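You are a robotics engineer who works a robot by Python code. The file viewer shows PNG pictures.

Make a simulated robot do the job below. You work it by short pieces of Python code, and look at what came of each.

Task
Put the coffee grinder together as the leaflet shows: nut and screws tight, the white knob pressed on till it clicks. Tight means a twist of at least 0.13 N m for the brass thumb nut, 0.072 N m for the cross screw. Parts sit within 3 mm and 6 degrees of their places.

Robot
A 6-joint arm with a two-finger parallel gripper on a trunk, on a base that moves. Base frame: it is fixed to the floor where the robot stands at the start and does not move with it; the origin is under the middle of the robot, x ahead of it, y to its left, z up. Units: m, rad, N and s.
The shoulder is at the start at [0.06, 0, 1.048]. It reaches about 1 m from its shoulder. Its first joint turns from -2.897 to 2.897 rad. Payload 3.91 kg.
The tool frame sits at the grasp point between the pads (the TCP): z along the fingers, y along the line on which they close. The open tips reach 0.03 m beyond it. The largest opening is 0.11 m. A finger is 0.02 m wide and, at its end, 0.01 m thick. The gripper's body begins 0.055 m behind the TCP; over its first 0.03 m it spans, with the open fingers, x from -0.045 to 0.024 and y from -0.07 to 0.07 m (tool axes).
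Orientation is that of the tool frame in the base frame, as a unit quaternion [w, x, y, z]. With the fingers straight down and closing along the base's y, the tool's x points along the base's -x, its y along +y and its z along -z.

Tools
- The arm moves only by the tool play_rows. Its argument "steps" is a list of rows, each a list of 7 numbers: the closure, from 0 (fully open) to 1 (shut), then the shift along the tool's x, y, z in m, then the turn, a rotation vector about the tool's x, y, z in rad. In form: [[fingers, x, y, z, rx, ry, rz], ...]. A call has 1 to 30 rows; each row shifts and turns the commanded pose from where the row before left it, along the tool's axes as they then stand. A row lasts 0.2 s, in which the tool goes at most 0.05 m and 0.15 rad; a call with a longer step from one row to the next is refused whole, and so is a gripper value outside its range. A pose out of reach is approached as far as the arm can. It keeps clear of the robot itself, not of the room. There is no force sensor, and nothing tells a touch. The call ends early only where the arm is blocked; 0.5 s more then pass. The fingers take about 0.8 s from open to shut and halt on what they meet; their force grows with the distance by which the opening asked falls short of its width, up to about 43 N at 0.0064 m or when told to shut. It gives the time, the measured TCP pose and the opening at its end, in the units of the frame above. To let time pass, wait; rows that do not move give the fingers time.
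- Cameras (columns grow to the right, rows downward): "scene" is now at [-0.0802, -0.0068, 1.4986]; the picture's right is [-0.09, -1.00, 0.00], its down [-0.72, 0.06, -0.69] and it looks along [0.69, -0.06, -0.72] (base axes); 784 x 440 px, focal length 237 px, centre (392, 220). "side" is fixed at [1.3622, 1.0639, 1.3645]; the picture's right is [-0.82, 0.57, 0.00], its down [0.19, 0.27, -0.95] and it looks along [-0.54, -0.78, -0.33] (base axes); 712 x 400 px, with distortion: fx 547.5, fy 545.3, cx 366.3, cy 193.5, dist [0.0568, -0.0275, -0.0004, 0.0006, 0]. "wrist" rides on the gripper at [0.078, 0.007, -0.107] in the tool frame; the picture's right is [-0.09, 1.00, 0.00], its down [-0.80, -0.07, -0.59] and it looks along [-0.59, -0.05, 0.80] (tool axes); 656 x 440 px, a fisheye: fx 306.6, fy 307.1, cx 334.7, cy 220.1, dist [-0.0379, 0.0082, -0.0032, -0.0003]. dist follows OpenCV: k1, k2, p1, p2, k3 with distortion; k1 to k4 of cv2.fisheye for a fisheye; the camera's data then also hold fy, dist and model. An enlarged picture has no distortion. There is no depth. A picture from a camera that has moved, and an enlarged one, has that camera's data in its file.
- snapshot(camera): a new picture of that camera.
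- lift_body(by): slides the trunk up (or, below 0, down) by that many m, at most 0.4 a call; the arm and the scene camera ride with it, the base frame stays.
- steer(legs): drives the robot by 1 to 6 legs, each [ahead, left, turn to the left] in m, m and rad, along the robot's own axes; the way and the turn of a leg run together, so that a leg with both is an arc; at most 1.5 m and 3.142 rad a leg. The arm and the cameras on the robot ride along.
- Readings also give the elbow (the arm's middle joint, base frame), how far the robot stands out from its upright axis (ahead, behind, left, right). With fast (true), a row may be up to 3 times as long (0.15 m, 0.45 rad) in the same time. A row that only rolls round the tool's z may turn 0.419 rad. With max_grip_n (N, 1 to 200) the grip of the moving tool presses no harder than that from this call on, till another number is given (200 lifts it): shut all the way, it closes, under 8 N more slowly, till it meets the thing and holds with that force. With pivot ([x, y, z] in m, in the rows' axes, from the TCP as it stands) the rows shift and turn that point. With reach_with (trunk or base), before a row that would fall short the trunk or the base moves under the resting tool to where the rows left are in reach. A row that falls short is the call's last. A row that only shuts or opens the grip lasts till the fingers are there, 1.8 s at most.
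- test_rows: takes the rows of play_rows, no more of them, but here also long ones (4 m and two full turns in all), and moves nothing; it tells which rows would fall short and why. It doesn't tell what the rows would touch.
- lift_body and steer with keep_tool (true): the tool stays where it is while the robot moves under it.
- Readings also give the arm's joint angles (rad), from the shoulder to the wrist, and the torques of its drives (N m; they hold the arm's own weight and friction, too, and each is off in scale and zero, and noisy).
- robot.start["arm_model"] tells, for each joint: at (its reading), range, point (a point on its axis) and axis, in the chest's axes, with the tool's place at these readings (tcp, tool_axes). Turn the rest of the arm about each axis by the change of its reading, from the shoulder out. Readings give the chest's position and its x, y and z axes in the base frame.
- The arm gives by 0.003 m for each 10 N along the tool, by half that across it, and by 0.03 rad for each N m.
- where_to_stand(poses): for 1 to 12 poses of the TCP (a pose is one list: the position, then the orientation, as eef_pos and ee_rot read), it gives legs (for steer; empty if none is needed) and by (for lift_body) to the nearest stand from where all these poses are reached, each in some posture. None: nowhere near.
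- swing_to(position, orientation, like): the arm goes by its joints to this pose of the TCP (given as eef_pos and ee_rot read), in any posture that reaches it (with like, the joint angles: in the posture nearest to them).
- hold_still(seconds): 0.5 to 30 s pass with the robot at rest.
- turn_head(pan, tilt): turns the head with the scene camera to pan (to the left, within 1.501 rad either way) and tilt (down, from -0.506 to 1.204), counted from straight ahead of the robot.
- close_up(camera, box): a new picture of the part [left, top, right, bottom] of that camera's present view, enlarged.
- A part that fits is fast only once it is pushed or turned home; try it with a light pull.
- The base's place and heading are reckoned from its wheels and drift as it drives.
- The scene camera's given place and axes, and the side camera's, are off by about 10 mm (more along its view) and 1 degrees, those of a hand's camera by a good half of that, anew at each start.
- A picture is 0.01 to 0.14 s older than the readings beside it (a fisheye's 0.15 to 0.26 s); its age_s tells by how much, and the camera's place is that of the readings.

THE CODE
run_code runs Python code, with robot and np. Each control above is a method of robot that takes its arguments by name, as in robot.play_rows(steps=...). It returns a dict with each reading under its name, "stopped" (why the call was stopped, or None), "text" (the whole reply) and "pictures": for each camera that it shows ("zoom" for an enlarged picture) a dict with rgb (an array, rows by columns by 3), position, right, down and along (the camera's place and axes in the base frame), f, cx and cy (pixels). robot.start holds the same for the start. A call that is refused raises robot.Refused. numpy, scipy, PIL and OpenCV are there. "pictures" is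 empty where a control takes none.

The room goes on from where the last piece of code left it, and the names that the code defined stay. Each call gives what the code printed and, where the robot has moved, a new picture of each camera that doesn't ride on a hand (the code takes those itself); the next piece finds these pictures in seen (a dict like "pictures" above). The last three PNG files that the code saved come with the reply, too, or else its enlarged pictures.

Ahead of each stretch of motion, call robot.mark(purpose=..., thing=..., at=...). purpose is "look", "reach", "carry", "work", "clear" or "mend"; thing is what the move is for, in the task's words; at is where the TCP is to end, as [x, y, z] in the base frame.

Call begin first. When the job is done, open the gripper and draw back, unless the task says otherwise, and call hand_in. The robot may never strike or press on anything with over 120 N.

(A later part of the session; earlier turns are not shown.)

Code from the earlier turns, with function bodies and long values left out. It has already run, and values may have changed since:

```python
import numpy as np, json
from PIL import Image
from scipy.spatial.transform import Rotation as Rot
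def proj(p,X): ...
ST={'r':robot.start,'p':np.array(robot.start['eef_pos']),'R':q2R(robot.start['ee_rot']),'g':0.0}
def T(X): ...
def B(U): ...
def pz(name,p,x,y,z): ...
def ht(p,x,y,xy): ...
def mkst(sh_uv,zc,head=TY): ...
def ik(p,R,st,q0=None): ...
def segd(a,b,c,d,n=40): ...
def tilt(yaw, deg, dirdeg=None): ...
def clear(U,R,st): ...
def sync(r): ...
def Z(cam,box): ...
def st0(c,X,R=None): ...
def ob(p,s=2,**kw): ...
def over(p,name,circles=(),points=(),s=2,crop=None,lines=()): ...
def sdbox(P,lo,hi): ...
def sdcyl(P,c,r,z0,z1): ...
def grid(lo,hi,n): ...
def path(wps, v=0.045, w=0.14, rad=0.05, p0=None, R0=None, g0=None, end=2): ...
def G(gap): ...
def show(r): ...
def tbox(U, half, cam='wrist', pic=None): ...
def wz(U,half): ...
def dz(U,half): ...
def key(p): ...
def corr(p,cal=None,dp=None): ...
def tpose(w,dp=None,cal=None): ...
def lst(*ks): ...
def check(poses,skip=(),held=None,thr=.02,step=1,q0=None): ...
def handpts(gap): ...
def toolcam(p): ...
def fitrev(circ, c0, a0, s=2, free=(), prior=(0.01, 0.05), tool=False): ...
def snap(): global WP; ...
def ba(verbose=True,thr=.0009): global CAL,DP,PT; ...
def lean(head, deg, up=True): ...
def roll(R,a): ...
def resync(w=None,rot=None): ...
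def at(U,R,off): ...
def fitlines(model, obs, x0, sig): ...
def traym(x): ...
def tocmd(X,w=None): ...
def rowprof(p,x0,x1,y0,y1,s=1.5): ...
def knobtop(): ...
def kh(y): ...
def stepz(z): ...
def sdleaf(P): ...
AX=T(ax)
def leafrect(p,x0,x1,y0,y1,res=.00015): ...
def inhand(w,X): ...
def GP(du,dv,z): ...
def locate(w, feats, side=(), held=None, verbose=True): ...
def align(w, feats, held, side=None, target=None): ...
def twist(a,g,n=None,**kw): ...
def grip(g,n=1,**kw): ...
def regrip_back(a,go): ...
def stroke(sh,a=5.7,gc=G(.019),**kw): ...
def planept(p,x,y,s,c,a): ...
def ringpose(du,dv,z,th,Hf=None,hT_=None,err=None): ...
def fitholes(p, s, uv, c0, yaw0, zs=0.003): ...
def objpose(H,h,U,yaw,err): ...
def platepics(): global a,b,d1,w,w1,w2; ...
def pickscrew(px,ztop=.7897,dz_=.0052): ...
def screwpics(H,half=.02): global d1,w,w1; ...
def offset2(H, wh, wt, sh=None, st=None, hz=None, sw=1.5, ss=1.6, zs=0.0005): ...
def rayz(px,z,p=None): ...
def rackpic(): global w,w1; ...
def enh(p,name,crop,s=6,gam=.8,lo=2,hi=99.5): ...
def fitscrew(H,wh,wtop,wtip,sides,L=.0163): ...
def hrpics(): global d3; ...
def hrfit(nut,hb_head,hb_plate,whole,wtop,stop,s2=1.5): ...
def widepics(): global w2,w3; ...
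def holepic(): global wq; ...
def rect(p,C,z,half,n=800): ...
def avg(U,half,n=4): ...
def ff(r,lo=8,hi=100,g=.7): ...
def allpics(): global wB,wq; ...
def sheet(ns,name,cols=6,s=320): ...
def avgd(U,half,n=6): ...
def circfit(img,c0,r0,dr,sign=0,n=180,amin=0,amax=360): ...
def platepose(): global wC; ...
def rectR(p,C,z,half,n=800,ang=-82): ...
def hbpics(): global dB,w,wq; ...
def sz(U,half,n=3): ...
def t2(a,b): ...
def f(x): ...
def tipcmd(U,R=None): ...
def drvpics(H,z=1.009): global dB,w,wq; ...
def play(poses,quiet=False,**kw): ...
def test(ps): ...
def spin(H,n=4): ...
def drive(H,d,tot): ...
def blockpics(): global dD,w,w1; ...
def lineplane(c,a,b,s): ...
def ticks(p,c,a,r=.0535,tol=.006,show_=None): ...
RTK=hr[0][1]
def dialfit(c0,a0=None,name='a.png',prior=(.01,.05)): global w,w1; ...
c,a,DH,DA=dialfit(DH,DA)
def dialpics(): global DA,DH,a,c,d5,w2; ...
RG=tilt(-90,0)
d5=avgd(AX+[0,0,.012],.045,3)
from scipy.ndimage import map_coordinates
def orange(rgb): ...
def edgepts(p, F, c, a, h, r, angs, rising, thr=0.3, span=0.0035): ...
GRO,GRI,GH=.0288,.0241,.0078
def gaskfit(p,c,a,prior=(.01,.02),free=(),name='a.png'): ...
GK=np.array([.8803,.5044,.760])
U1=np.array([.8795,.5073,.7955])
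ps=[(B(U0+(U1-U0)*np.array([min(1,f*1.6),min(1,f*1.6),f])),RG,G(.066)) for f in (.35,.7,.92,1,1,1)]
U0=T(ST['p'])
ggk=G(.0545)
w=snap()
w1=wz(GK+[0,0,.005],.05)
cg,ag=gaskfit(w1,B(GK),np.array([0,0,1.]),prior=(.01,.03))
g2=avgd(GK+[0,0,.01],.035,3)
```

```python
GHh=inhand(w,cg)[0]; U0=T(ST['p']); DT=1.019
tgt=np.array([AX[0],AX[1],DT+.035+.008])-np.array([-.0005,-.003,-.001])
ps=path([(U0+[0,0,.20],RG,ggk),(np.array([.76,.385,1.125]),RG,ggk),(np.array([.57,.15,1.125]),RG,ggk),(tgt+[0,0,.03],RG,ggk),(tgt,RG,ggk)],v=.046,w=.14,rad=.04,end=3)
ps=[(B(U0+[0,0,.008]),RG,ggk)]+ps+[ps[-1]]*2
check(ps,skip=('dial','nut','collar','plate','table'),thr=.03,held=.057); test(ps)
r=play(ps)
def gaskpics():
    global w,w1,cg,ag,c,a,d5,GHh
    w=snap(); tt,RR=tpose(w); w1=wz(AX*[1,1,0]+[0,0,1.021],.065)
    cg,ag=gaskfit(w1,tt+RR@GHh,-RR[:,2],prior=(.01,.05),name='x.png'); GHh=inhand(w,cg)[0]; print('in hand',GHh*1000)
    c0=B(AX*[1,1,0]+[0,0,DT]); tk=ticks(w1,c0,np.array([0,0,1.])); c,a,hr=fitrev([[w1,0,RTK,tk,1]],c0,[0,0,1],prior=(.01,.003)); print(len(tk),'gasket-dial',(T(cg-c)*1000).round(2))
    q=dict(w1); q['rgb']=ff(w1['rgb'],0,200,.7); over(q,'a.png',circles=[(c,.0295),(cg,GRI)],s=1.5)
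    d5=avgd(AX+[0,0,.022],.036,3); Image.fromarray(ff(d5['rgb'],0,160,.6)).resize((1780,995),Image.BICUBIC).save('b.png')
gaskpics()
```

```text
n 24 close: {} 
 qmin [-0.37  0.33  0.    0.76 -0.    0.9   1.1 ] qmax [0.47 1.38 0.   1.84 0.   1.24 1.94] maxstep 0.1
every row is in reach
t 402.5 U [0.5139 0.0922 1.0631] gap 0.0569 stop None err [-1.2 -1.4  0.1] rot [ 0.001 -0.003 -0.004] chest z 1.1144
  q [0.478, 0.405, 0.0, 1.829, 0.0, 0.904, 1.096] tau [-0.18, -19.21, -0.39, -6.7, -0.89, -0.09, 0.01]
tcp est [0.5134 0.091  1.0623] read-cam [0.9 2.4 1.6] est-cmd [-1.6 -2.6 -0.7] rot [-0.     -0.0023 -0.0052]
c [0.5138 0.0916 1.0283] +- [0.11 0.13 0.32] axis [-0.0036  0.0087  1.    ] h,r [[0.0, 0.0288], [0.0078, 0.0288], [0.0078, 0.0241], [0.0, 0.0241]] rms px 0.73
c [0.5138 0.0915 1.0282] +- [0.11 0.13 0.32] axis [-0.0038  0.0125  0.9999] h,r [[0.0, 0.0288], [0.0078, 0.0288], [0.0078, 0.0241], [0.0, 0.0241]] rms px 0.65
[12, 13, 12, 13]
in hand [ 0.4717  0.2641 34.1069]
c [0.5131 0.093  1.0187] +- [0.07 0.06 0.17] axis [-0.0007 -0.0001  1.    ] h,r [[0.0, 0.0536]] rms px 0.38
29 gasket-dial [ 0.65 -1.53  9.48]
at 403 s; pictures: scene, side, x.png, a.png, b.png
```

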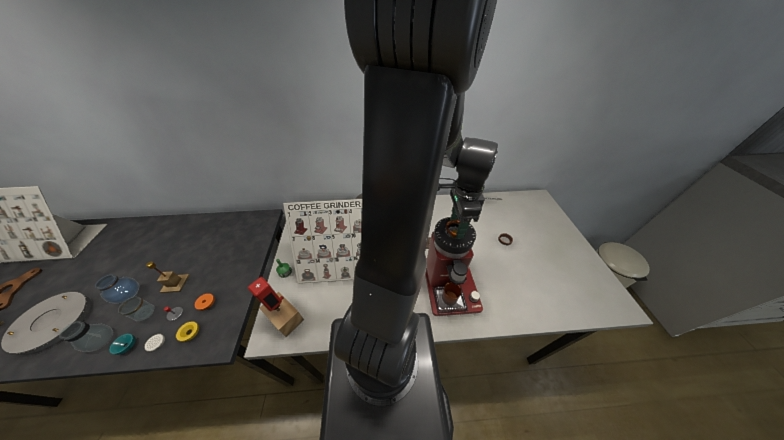

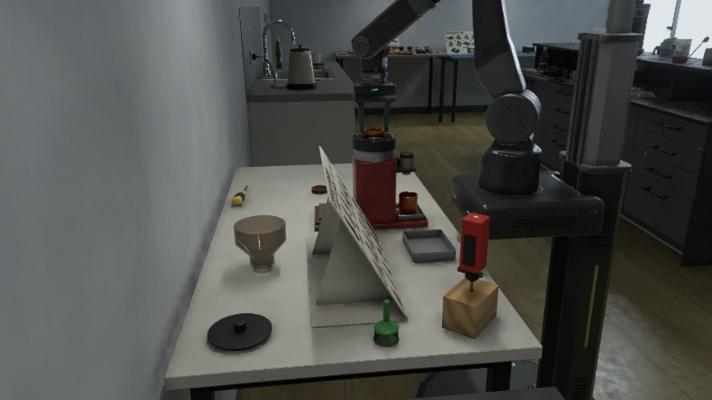

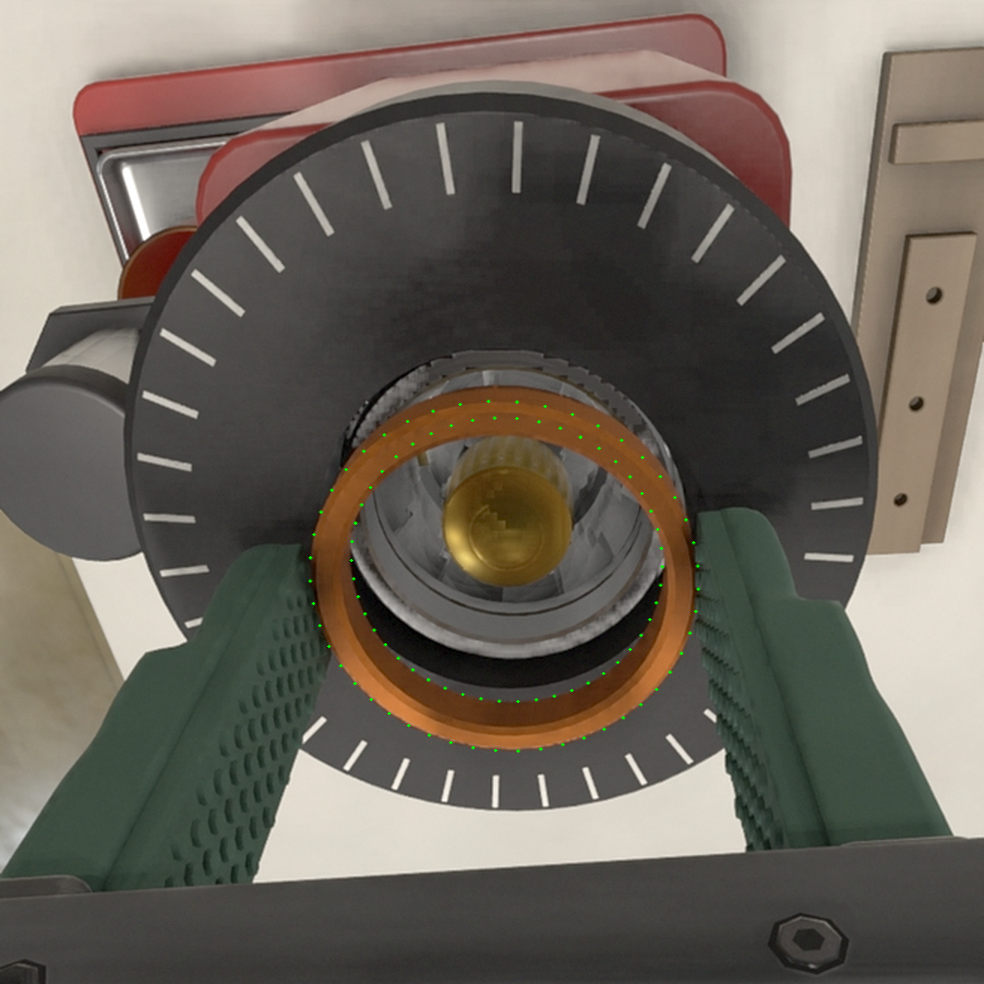

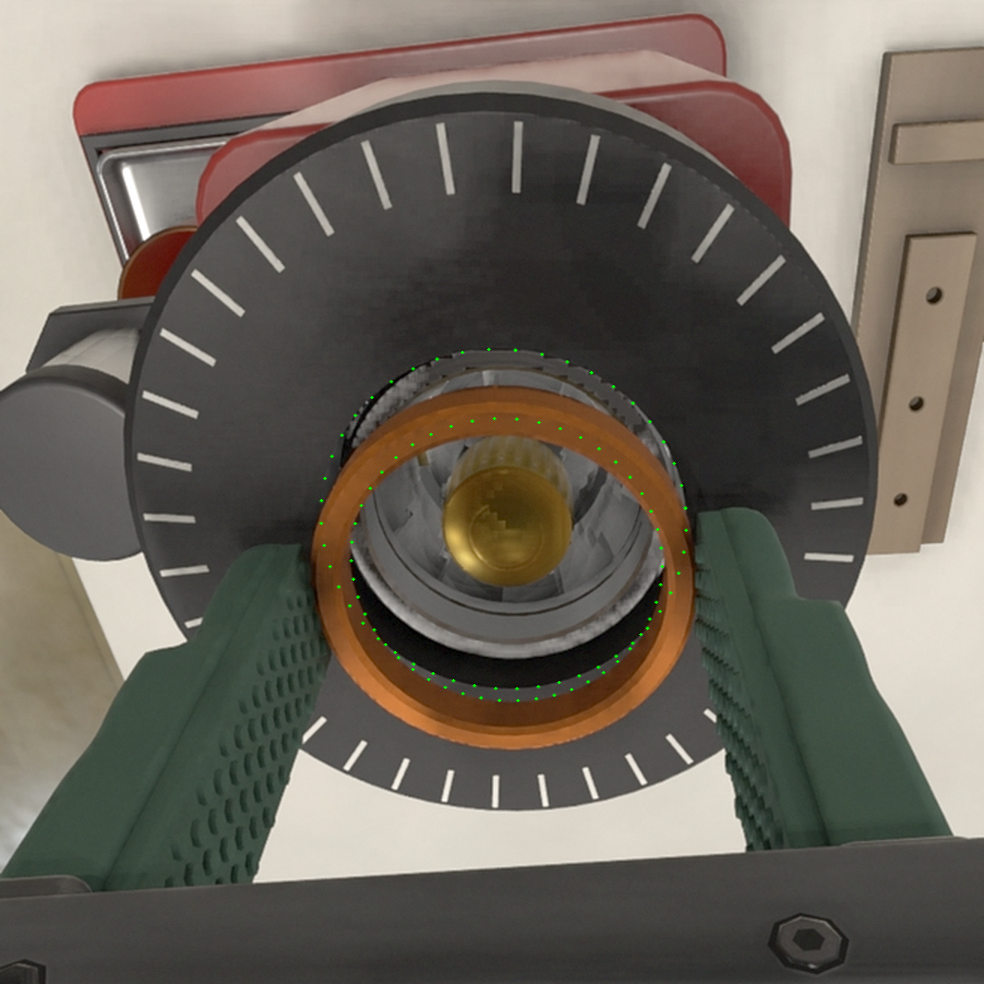

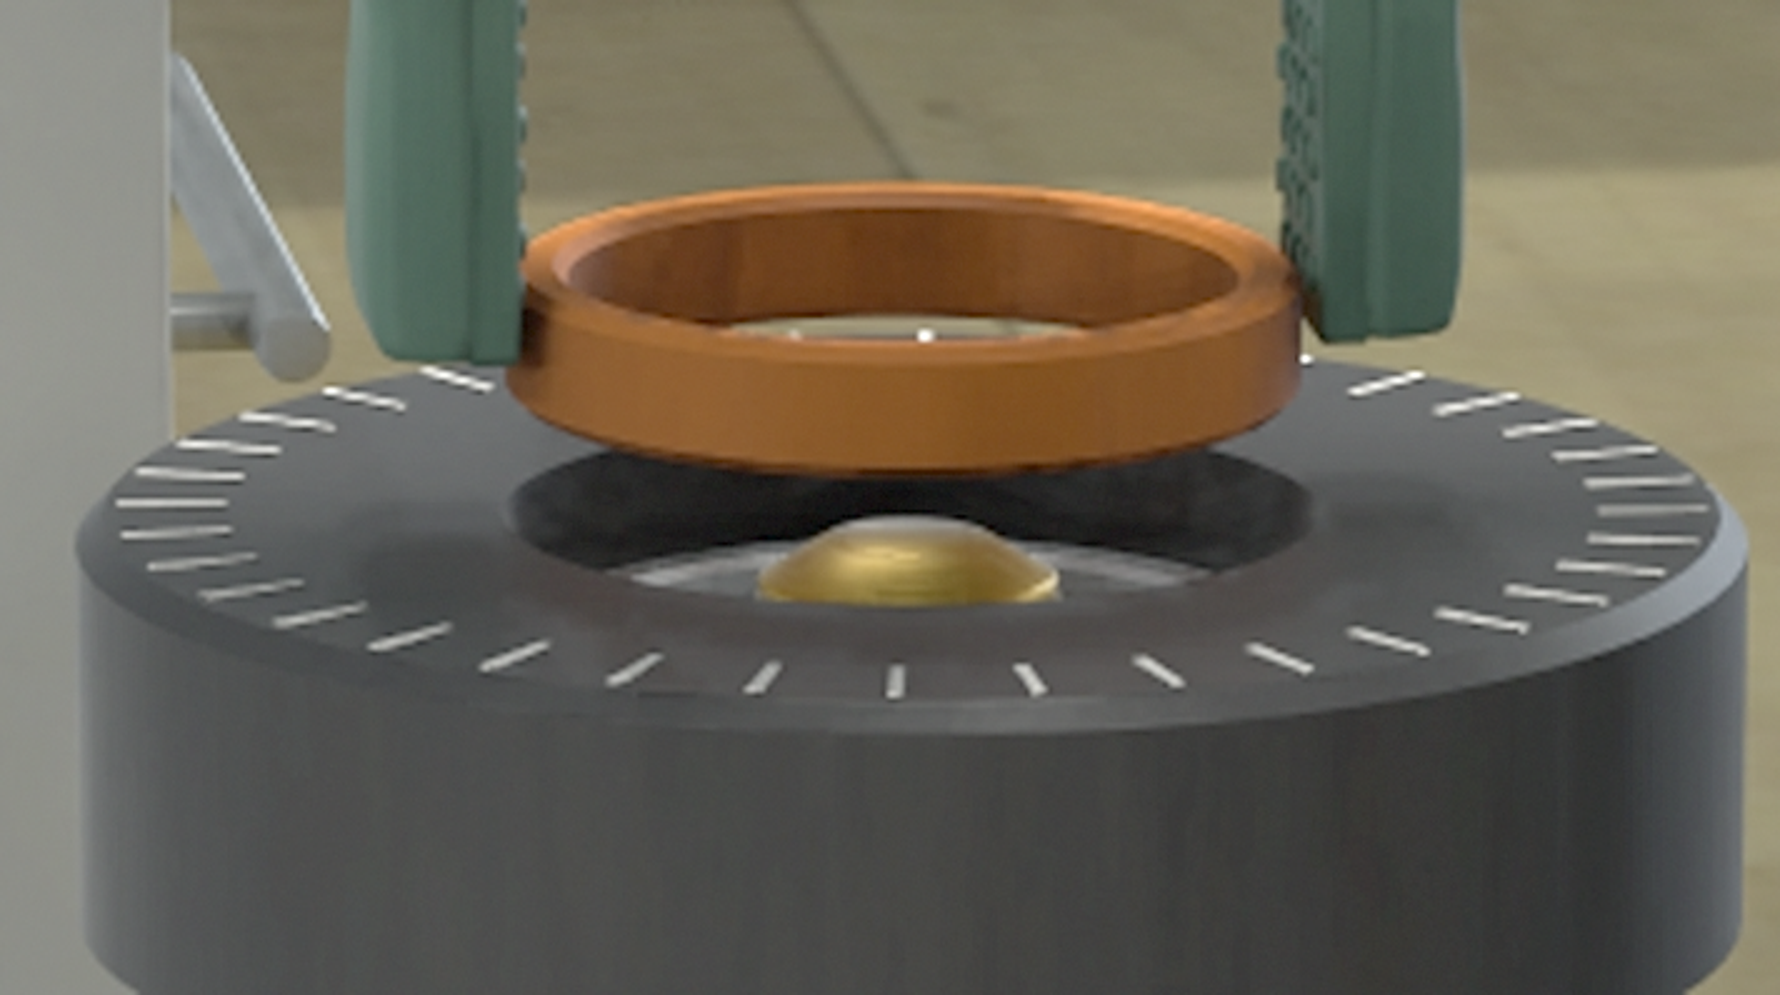

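```python
U0=T(ST['p']); U1=U0+[-.0004,.0012,-.008]
ps=[(B(U0+(U1-U0)*np.array([min(1,f*2),min(1,f*2),f])),RG,ggk) for f in (.35,.7,1,1,1)]
r=play(ps); gaskpics()
```

```text
t 403.6 U [0.5144 0.0932 1.055 ] gap 0.0569 stop None err [-0.2 -1.7  0. ] rot [ 0.001 -0.003 -0.004] chest z 1.1144
  q [0.475, 0.421, 0.0, 1.841, 0.0, 0.878, 1.098] tau [-0.16, -18.81, -0.36, -6.84, -0.81, 0.0, -0.04]
tcp est [0.5145 0.093  1.0545] read-cam [-0.2  0.3  1.1] est-cmd [-0.1 -1.9 -0.5] rot [-0.0004 -0.0001 -0.0034]
c [0.5149 0.0937 1.0207] +- [0.12 0.13 0.32] axis [-0.0068  0.0097  0.9999] h,r [[0.0, 0.0288], [0.0078, 0.0288], [0.0078, 0.0241], [0.0, 0.0241]] rms px 0.66
c [0.5149 0.0937 1.0207] +- [0.12 0.14 0.33] axis [-0.0089  0.0108  0.9999] h,r [[0.0, 0.0288], [0.0078, 0.0288], [0.0078, 0.0241], [0.0, 0.0241]] rms px 0.60
[13, 13, 13, 12]
in hand [ 0.6979  0.36   33.8023]
c [0.5147 0.0922 1.0198] +- [0.07 0.06 0.17] axis [0.0006 0.0002 1.    ] h,r [[0.0, 0.0536]] rms px 0.15
29 gasket-dial [0.16 1.5  0.84]
at 404 s; pictures: scene, side, x.png, a.png, b.png
```

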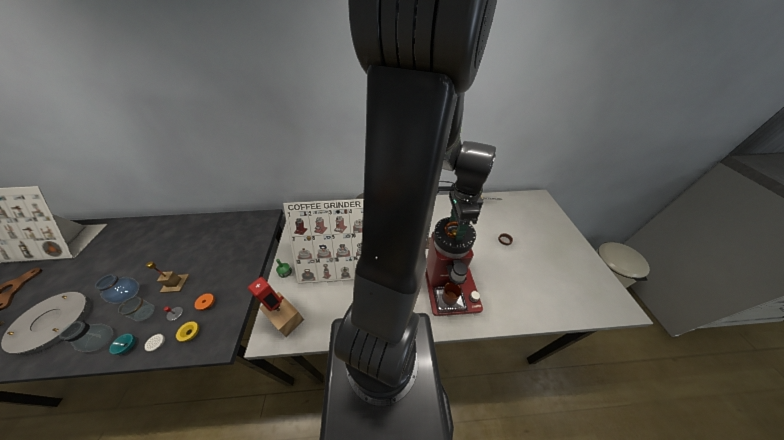

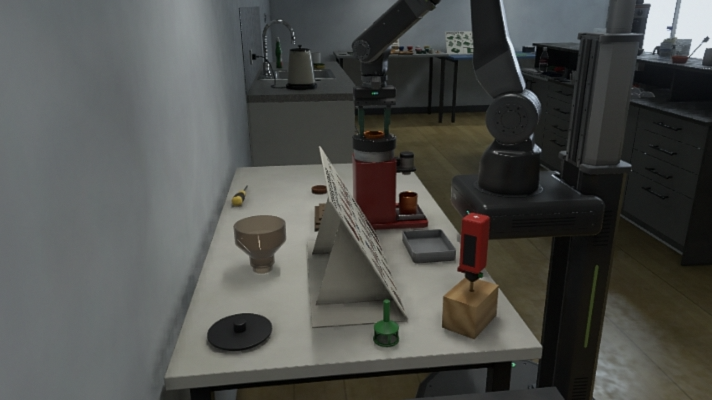

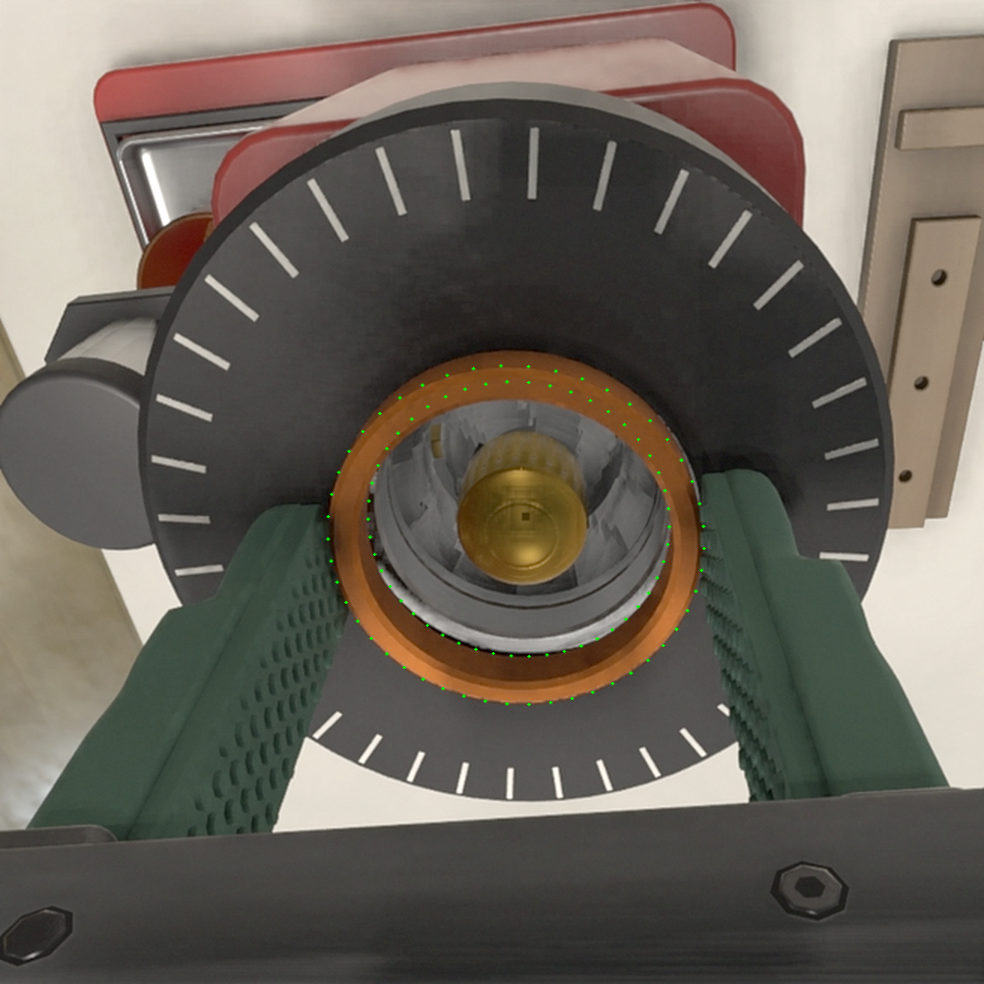

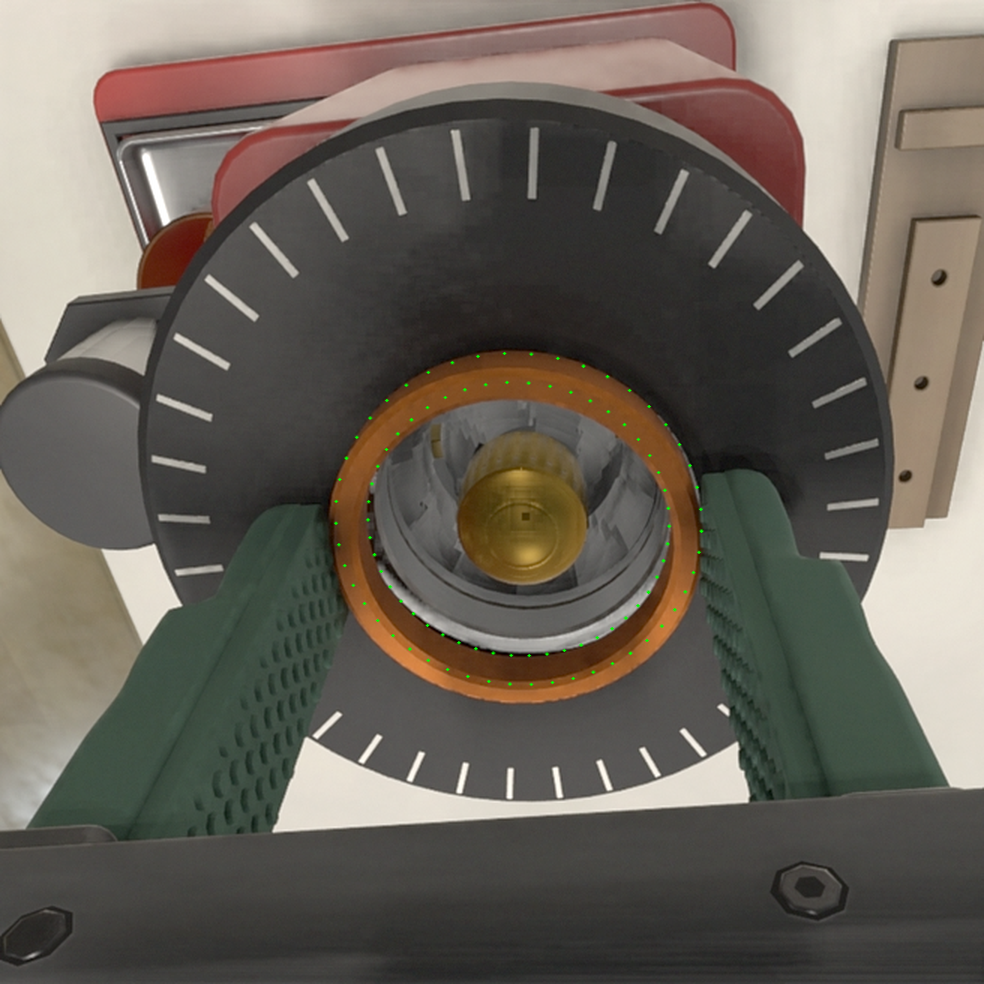

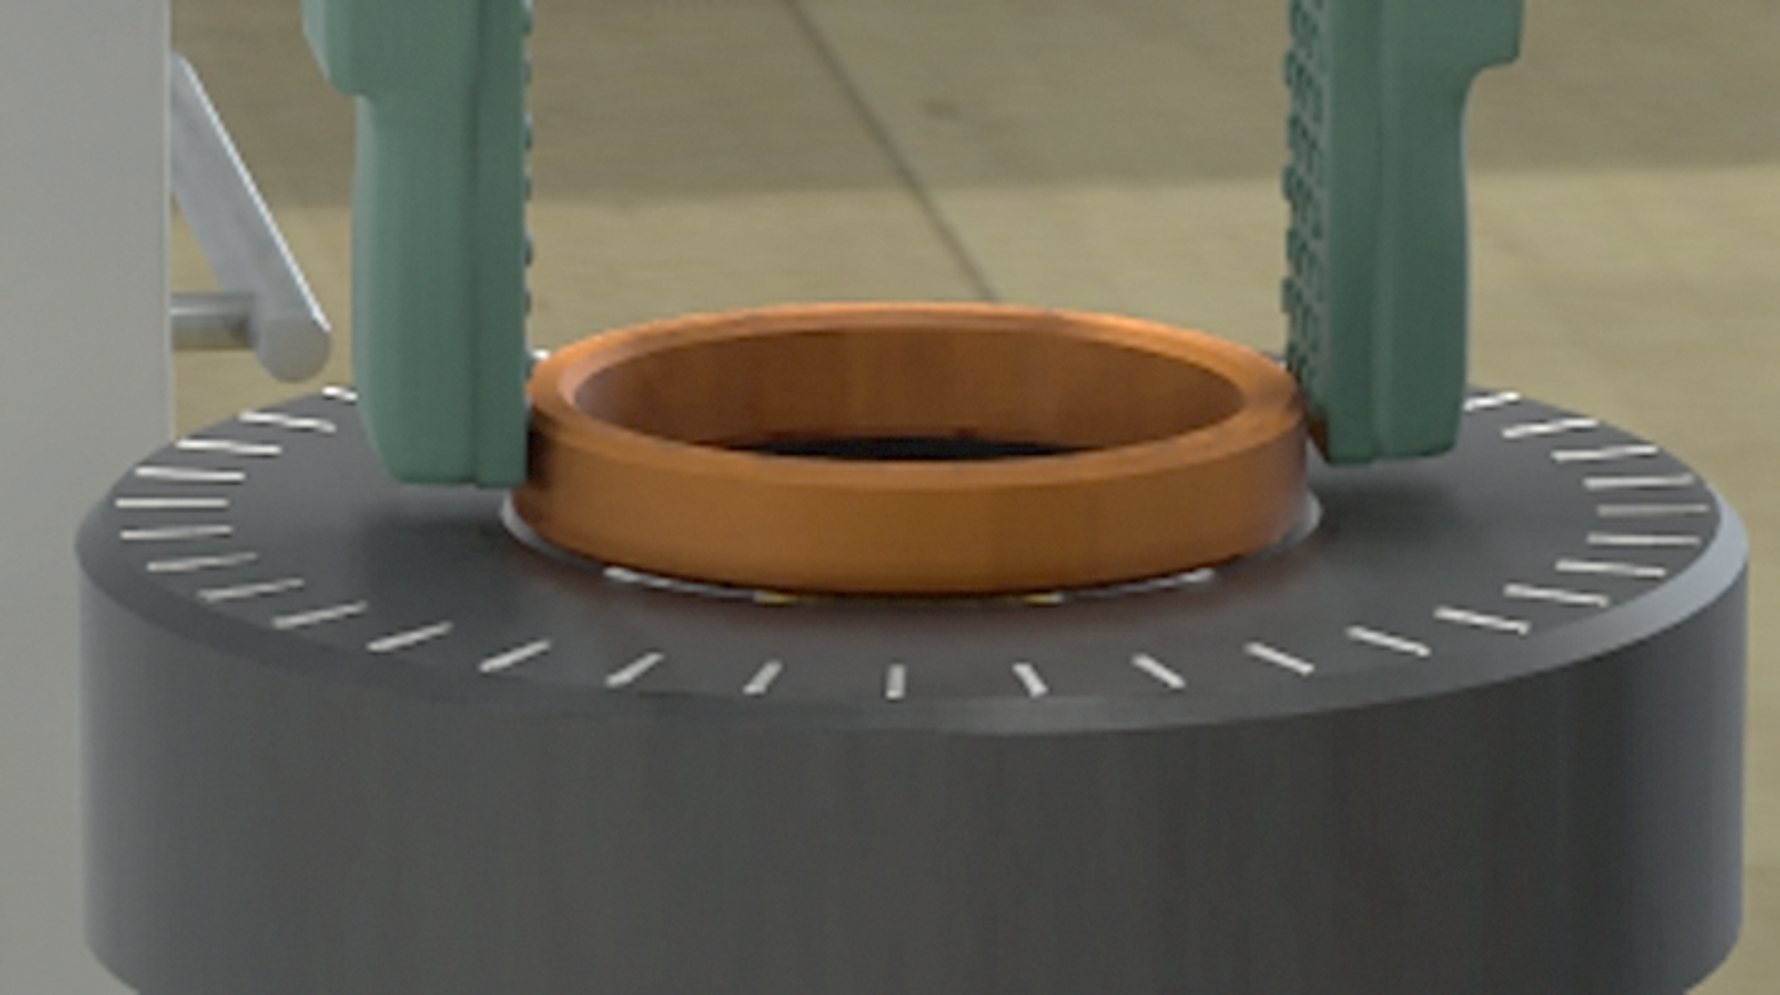

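```python
U0=T(ST['p'])
ps=[(B(U0+d),RG,ggk) for d in ([0,-.0011,0],[0,-.0011,-.001],[0,-.0011,-.0025],[0,-.0011,-.004],[0,-.0011,-.004],[0,-.0011,-.004])]
r=play(ps); gaskpics()
```

```text
t 404.9 U [0.5134 0.0914 1.05  ] gap 0.0569 stop None err [-1.2 -2.4 -1. ] rot [ 0.001 -0.003 -0.004] chest z 1.1144
  q [0.478, 0.429, 0.0, 1.845, 0.0, 0.864, 1.096] tau [-0.15, -19.74, -0.32, -6.33, -0.8, -0.05, 0.0]
tcp est [0.514  0.0917 1.0498] read-cam [-1.2 -0.7  0.5] est-cmd [-0.7 -2.  -1.2] rot [ 0.0009 -0.0005 -0.005 ]
c [0.5143 0.0916 1.0147] +- [0.12 0.14 0.34] axis [-0.0071  0.0307  0.9995] h,r [[0.0, 0.0288], [0.0078, 0.0288], [0.0078, 0.0241], [0.0, 0.0241]] rms px 1.11
c [0.5143 0.0914 1.0143] +- [0.1  0.12 0.29] axis [-0.0092  0.0333  0.9994] h,r [[0.0, 0.0288], [0.0078, 0.0288], [0.0078, 0.0241], [0.0, 0.0241]] rms px 1.19
[13, 13, 12, 13]
in hand [-0.3383  0.3122 35.4194]
c [0.5143 0.0919 1.0197] +- [0.07 0.06 0.19] axis [ 0.0008 -0.      1.    ] h,r [[0.0, 0.0536]] rms px 0.21
24 gasket-dial [ 0.04 -0.49 -5.32]
at 405 s; pictures: scene, side, x.png, a.png, b.png
```

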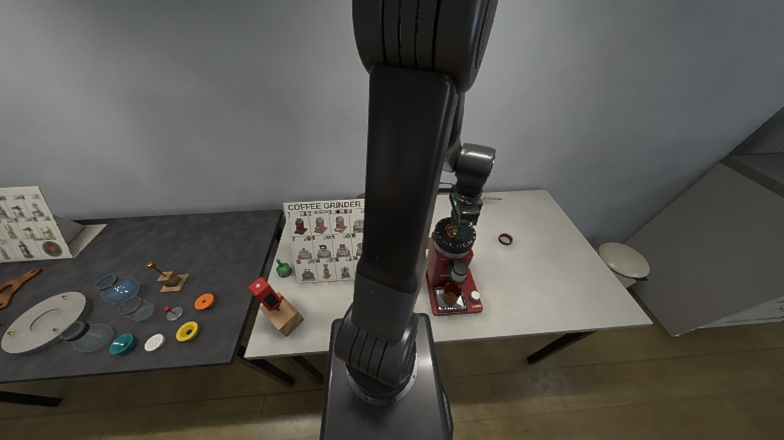

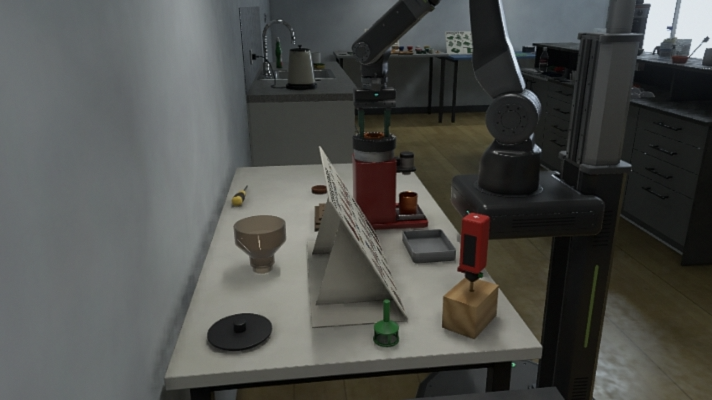

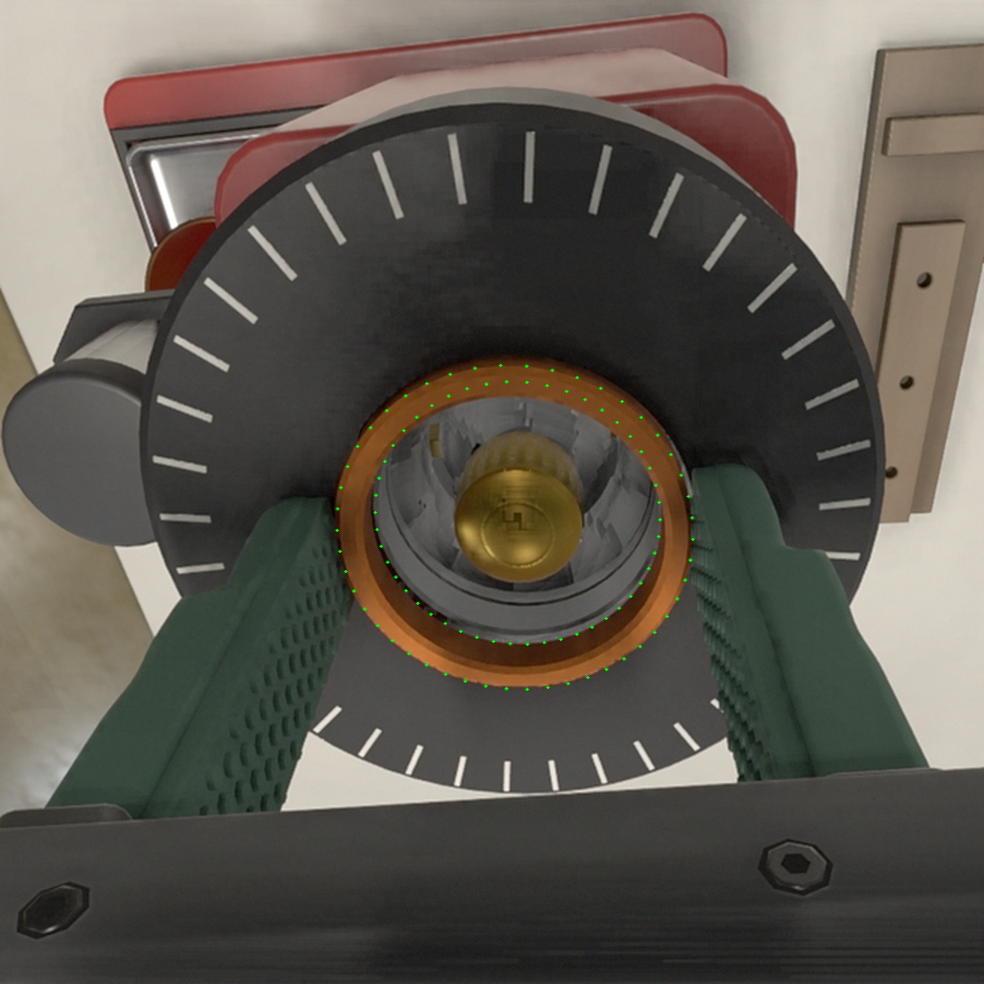

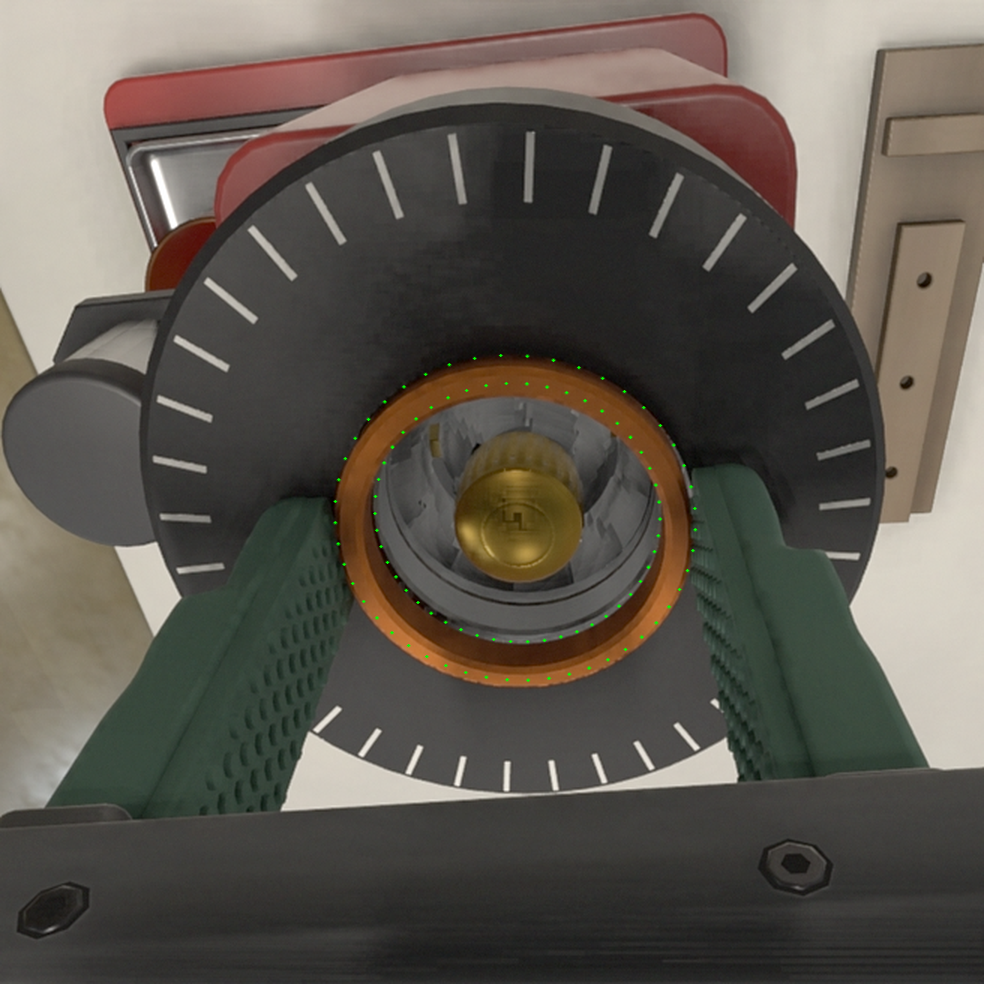

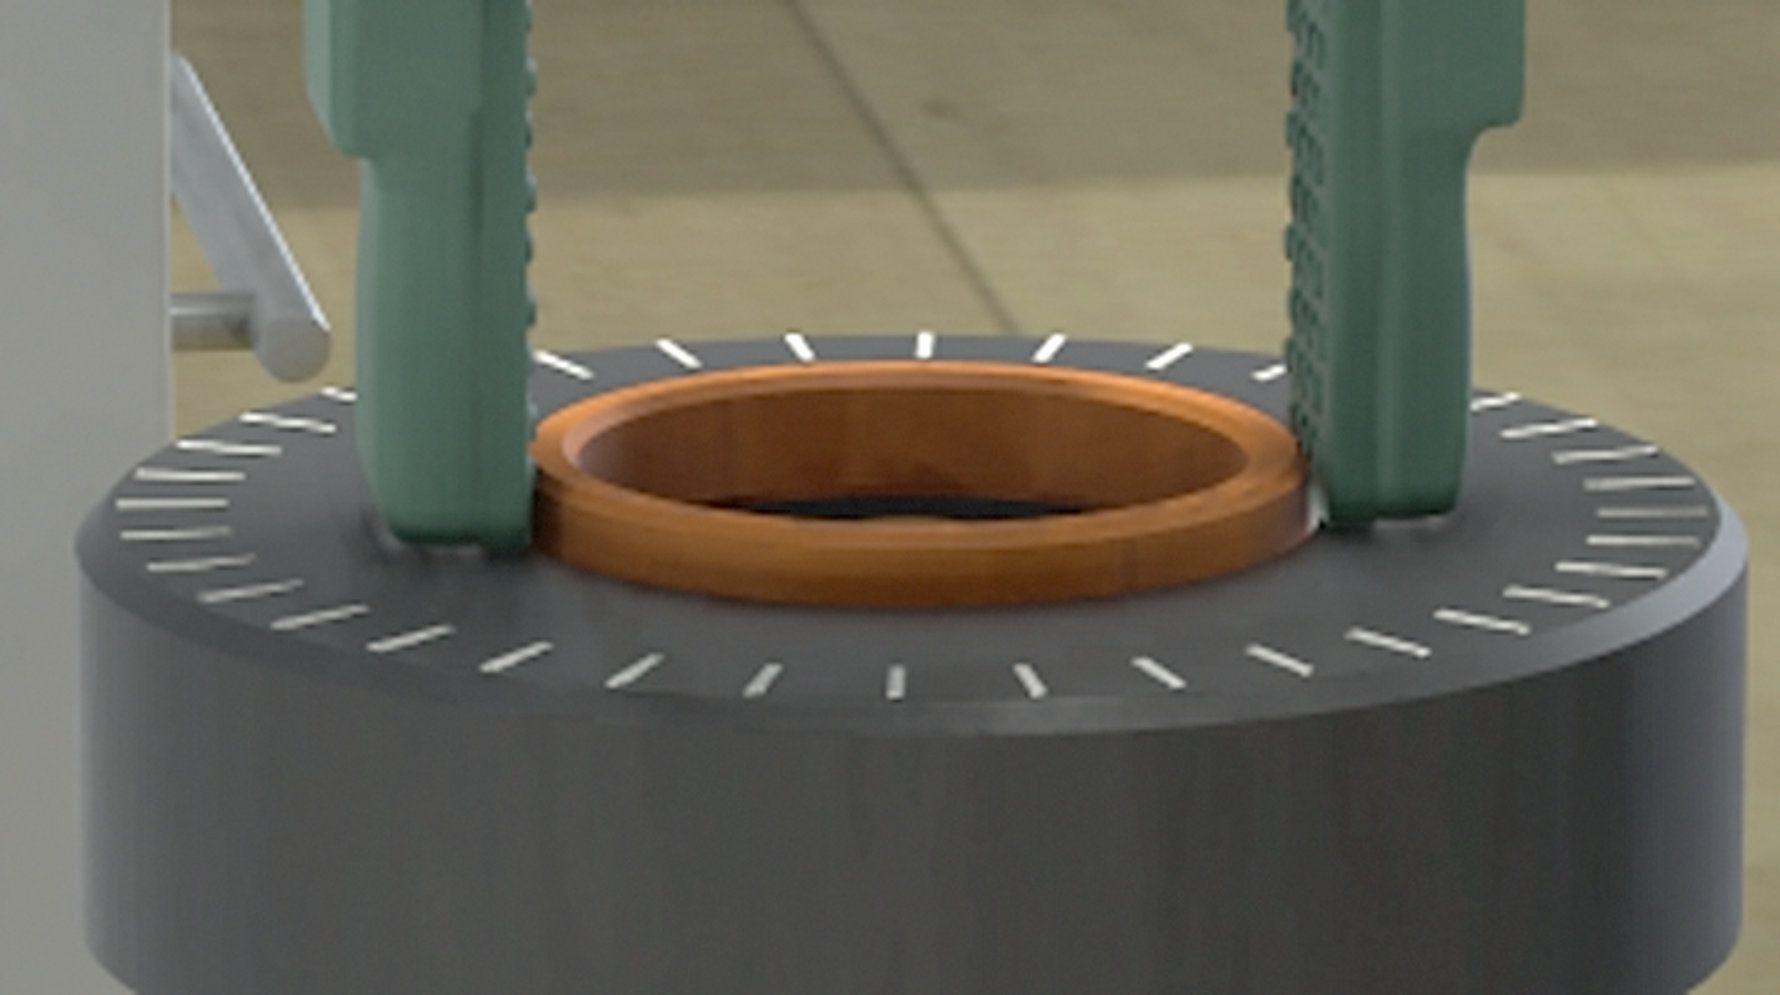

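```python
U0=T(ST['p']); robot.mark(purpose='clear',thing='orange gasket ring',at=B(U0+[0,0,.003]).tolist())
r=play([(B(U0),RG,G(.064)),(B(U0+[0,0,.002]),RG,G(.064)),(B(U0+[0,0,.003]),RG,G(.064))])
w=snap(); w1=wz(AX*[1,1,0]+[0,0,1.019],.05); Image.fromarray(ff(w1['rgb'],0,200,.7)).resize((1100,1100),Image.LANCZOS).save('a.png')
d5=avgd(AX+[0,0,.022],.036,3); Image.fromarray(ff(d5['rgb'],0,160,.6)).resize((1780,995),Image.BICUBIC).save('b.png')
```

```text
t 406.2 U [0.5132 0.0897 1.0512] gap 0.0641 stop None err [-1.5 -4.1 -2.8] rot [-0.001 -0.002 -0.001] chest z 1.1144
  q [0.48, 0.426, 0.0, 1.841, 0.0, 0.873, 1.093] tau [0.01, -19.27, -0.25, -6.62, -0.77, 0.01, 0.01]
tcp est [0.5134 0.0894 1.0517] read-cam [-0.5  0.7 -1.1] est-cmd [-1.2 -4.4 -2.3] rot [ 0.0005  0.0006 -0.0026]
at 406 s; pictures: scene, side, a.png, b.png
```

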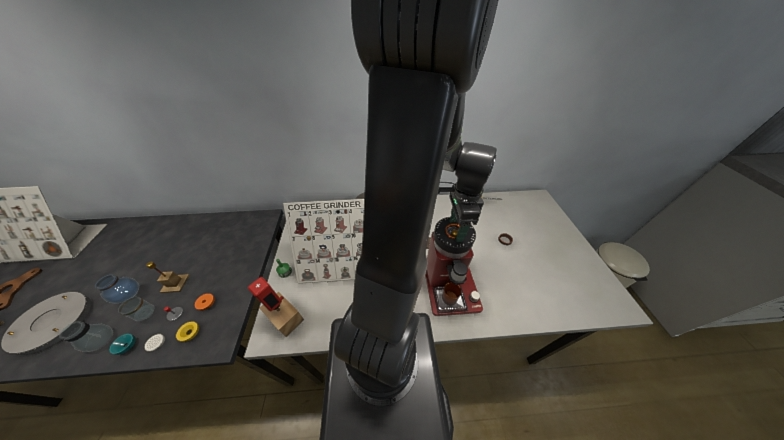

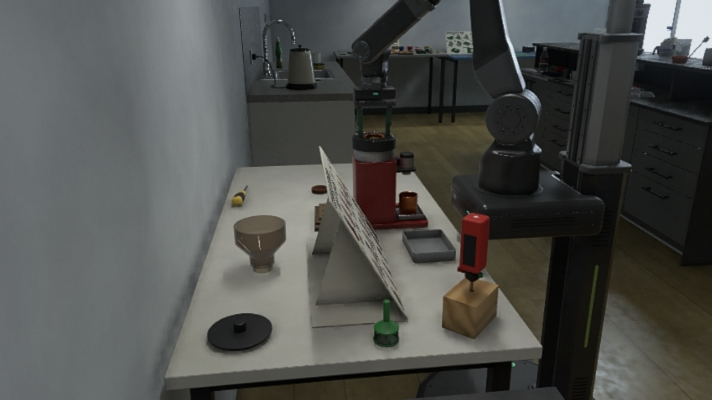

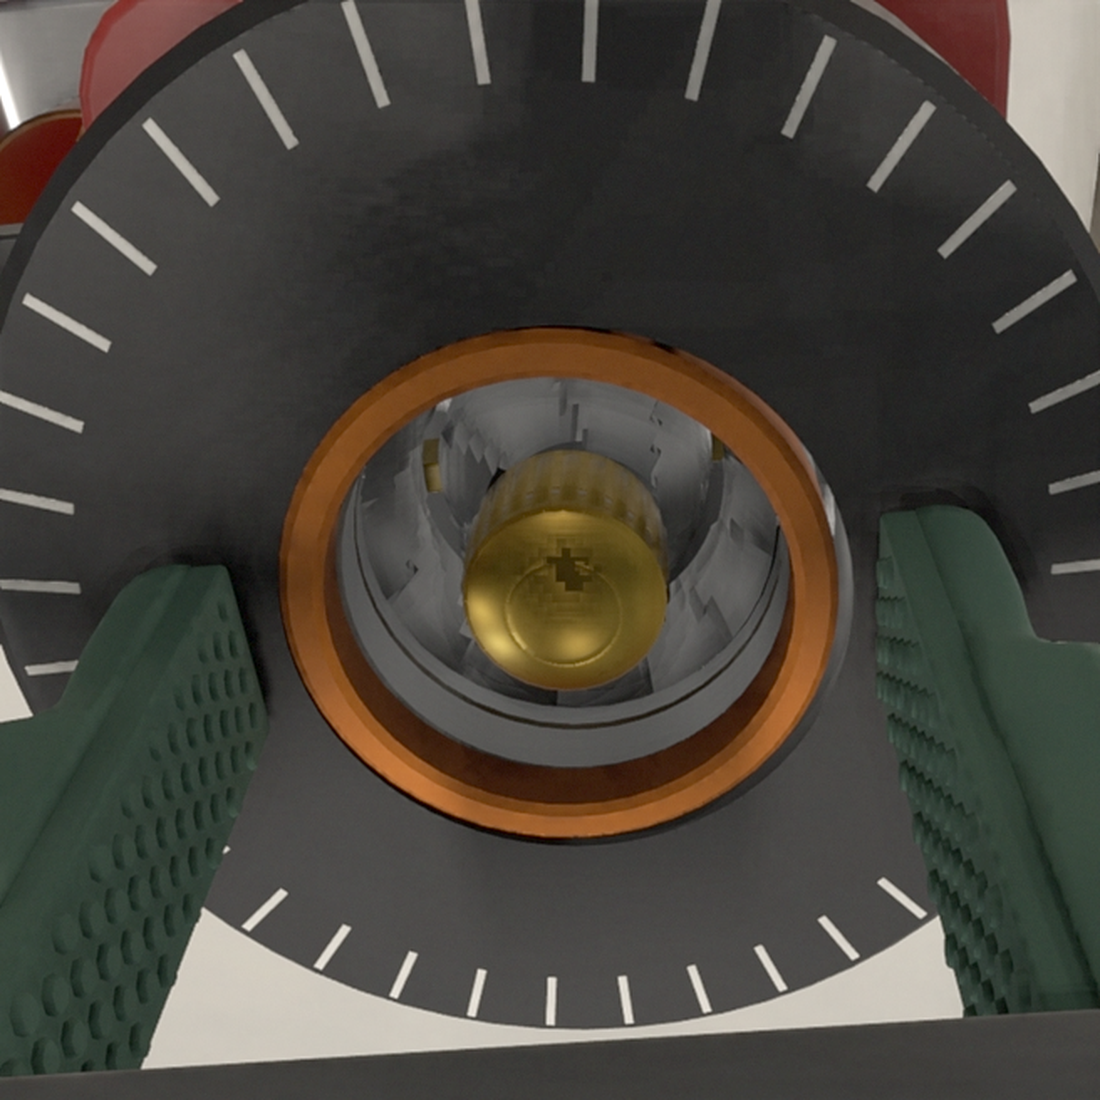

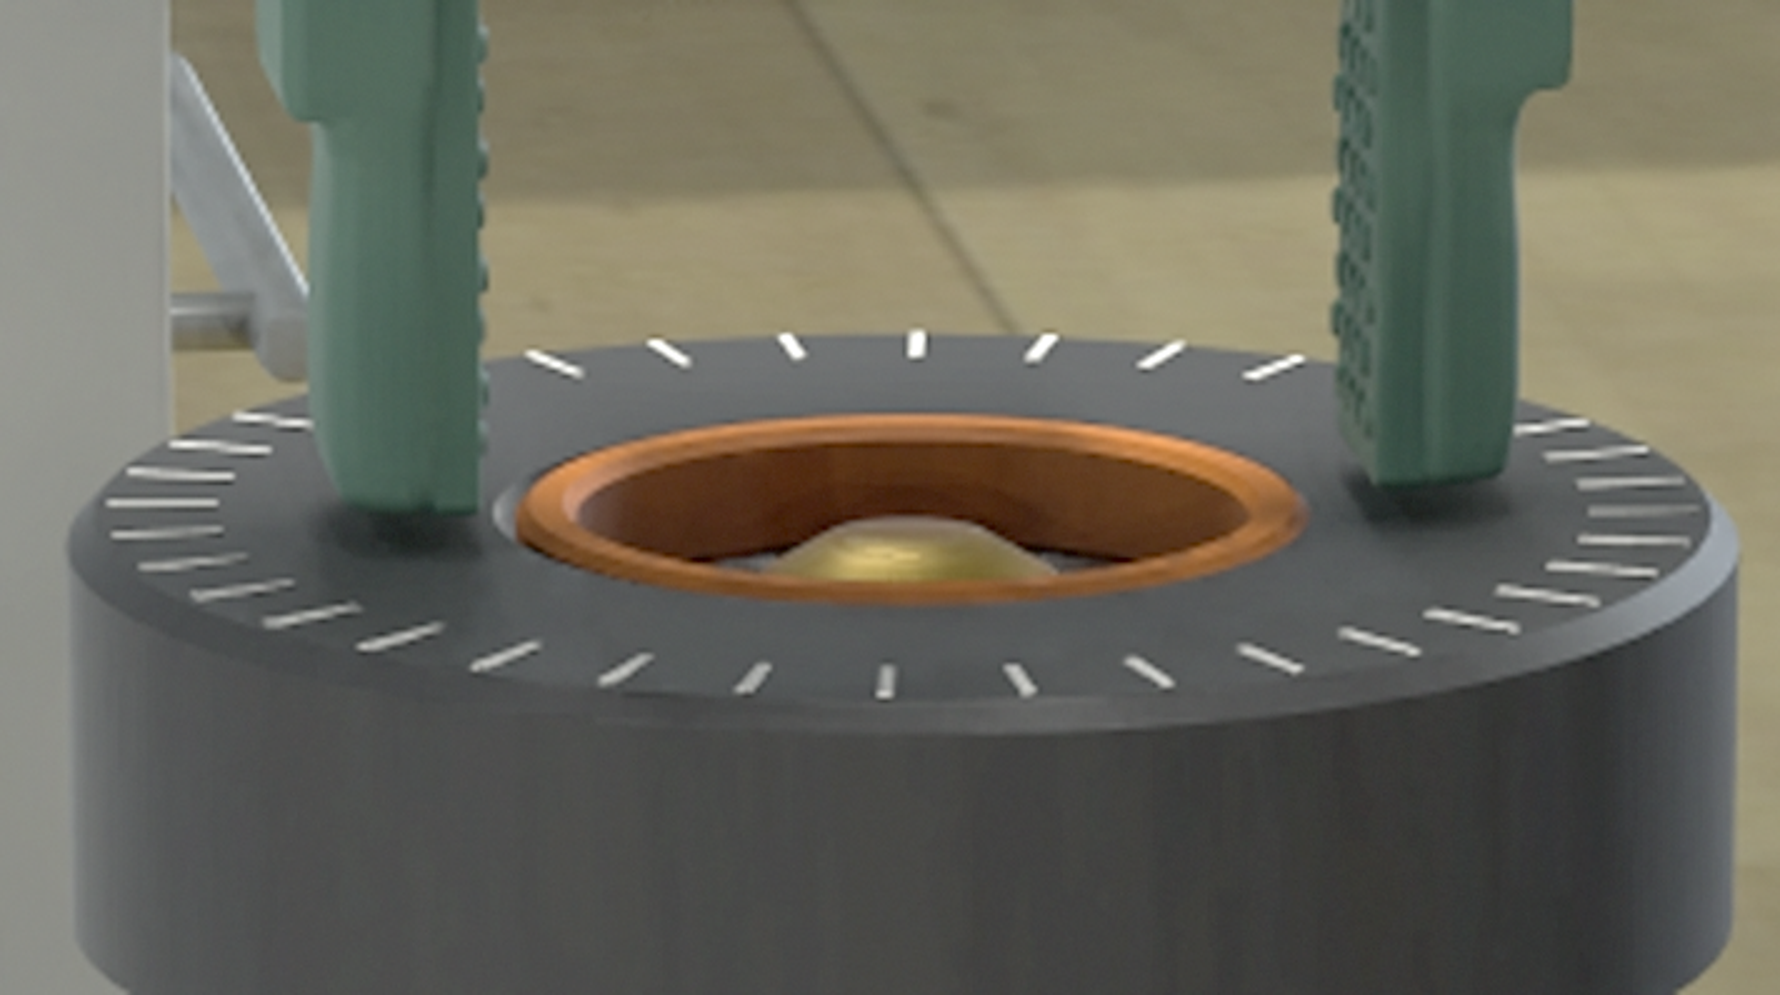

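```python
HP=np.array([.8201,.3568,.760]); U0=T(ST['p']); HG=HP+[.0574,0,.123]; EC2=np.array([0,-.002,-.001])
ps=path([(U0+[0,0,.04],RG,G(.064)),(np.array([.60,.14,1.115]),RG,G(.028)),(np.array([.78,.28,1.105]),RG,G(.028)),(HG-EC2+[0,0,.10],RG,G(.028)),(HG-EC2,RG,G(.028))],v=.046,w=.14,rad=.035,end=3)
ps=ps+[ps[-1]]*2
check(ps,skip=('dial','nut','collar','plate','table'),thr=.03); test(ps)
print(np.array([T(p[0]) for p in ps[-9:]]))
```

```text
n 18 close: {('finger', 'hopper'): (-0.024, 17)} 
 qmin [-0.15  0.37  0.    0.91 -0.    0.96  1.11] qmax [ 0.47  1.2   0.    1.81 -0.    1.22  1.72] maxstep 0.1
every row is in reach
[[0.8197 0.3121 1.0558]
 [0.8445 0.3321 1.025 ]
 [0.868  0.3511 0.9926]
 [0.8775 0.3588 0.9505]
 [0.8775 0.3588 0.9173]
 [0.8775 0.3588 0.8951]
 [0.8775 0.3588 0.884 ]
 [0.8775 0.3588 0.884 ]
 [0.8775 0.3588 0.884 ]]
at 406 s; pictures: scene, side
```

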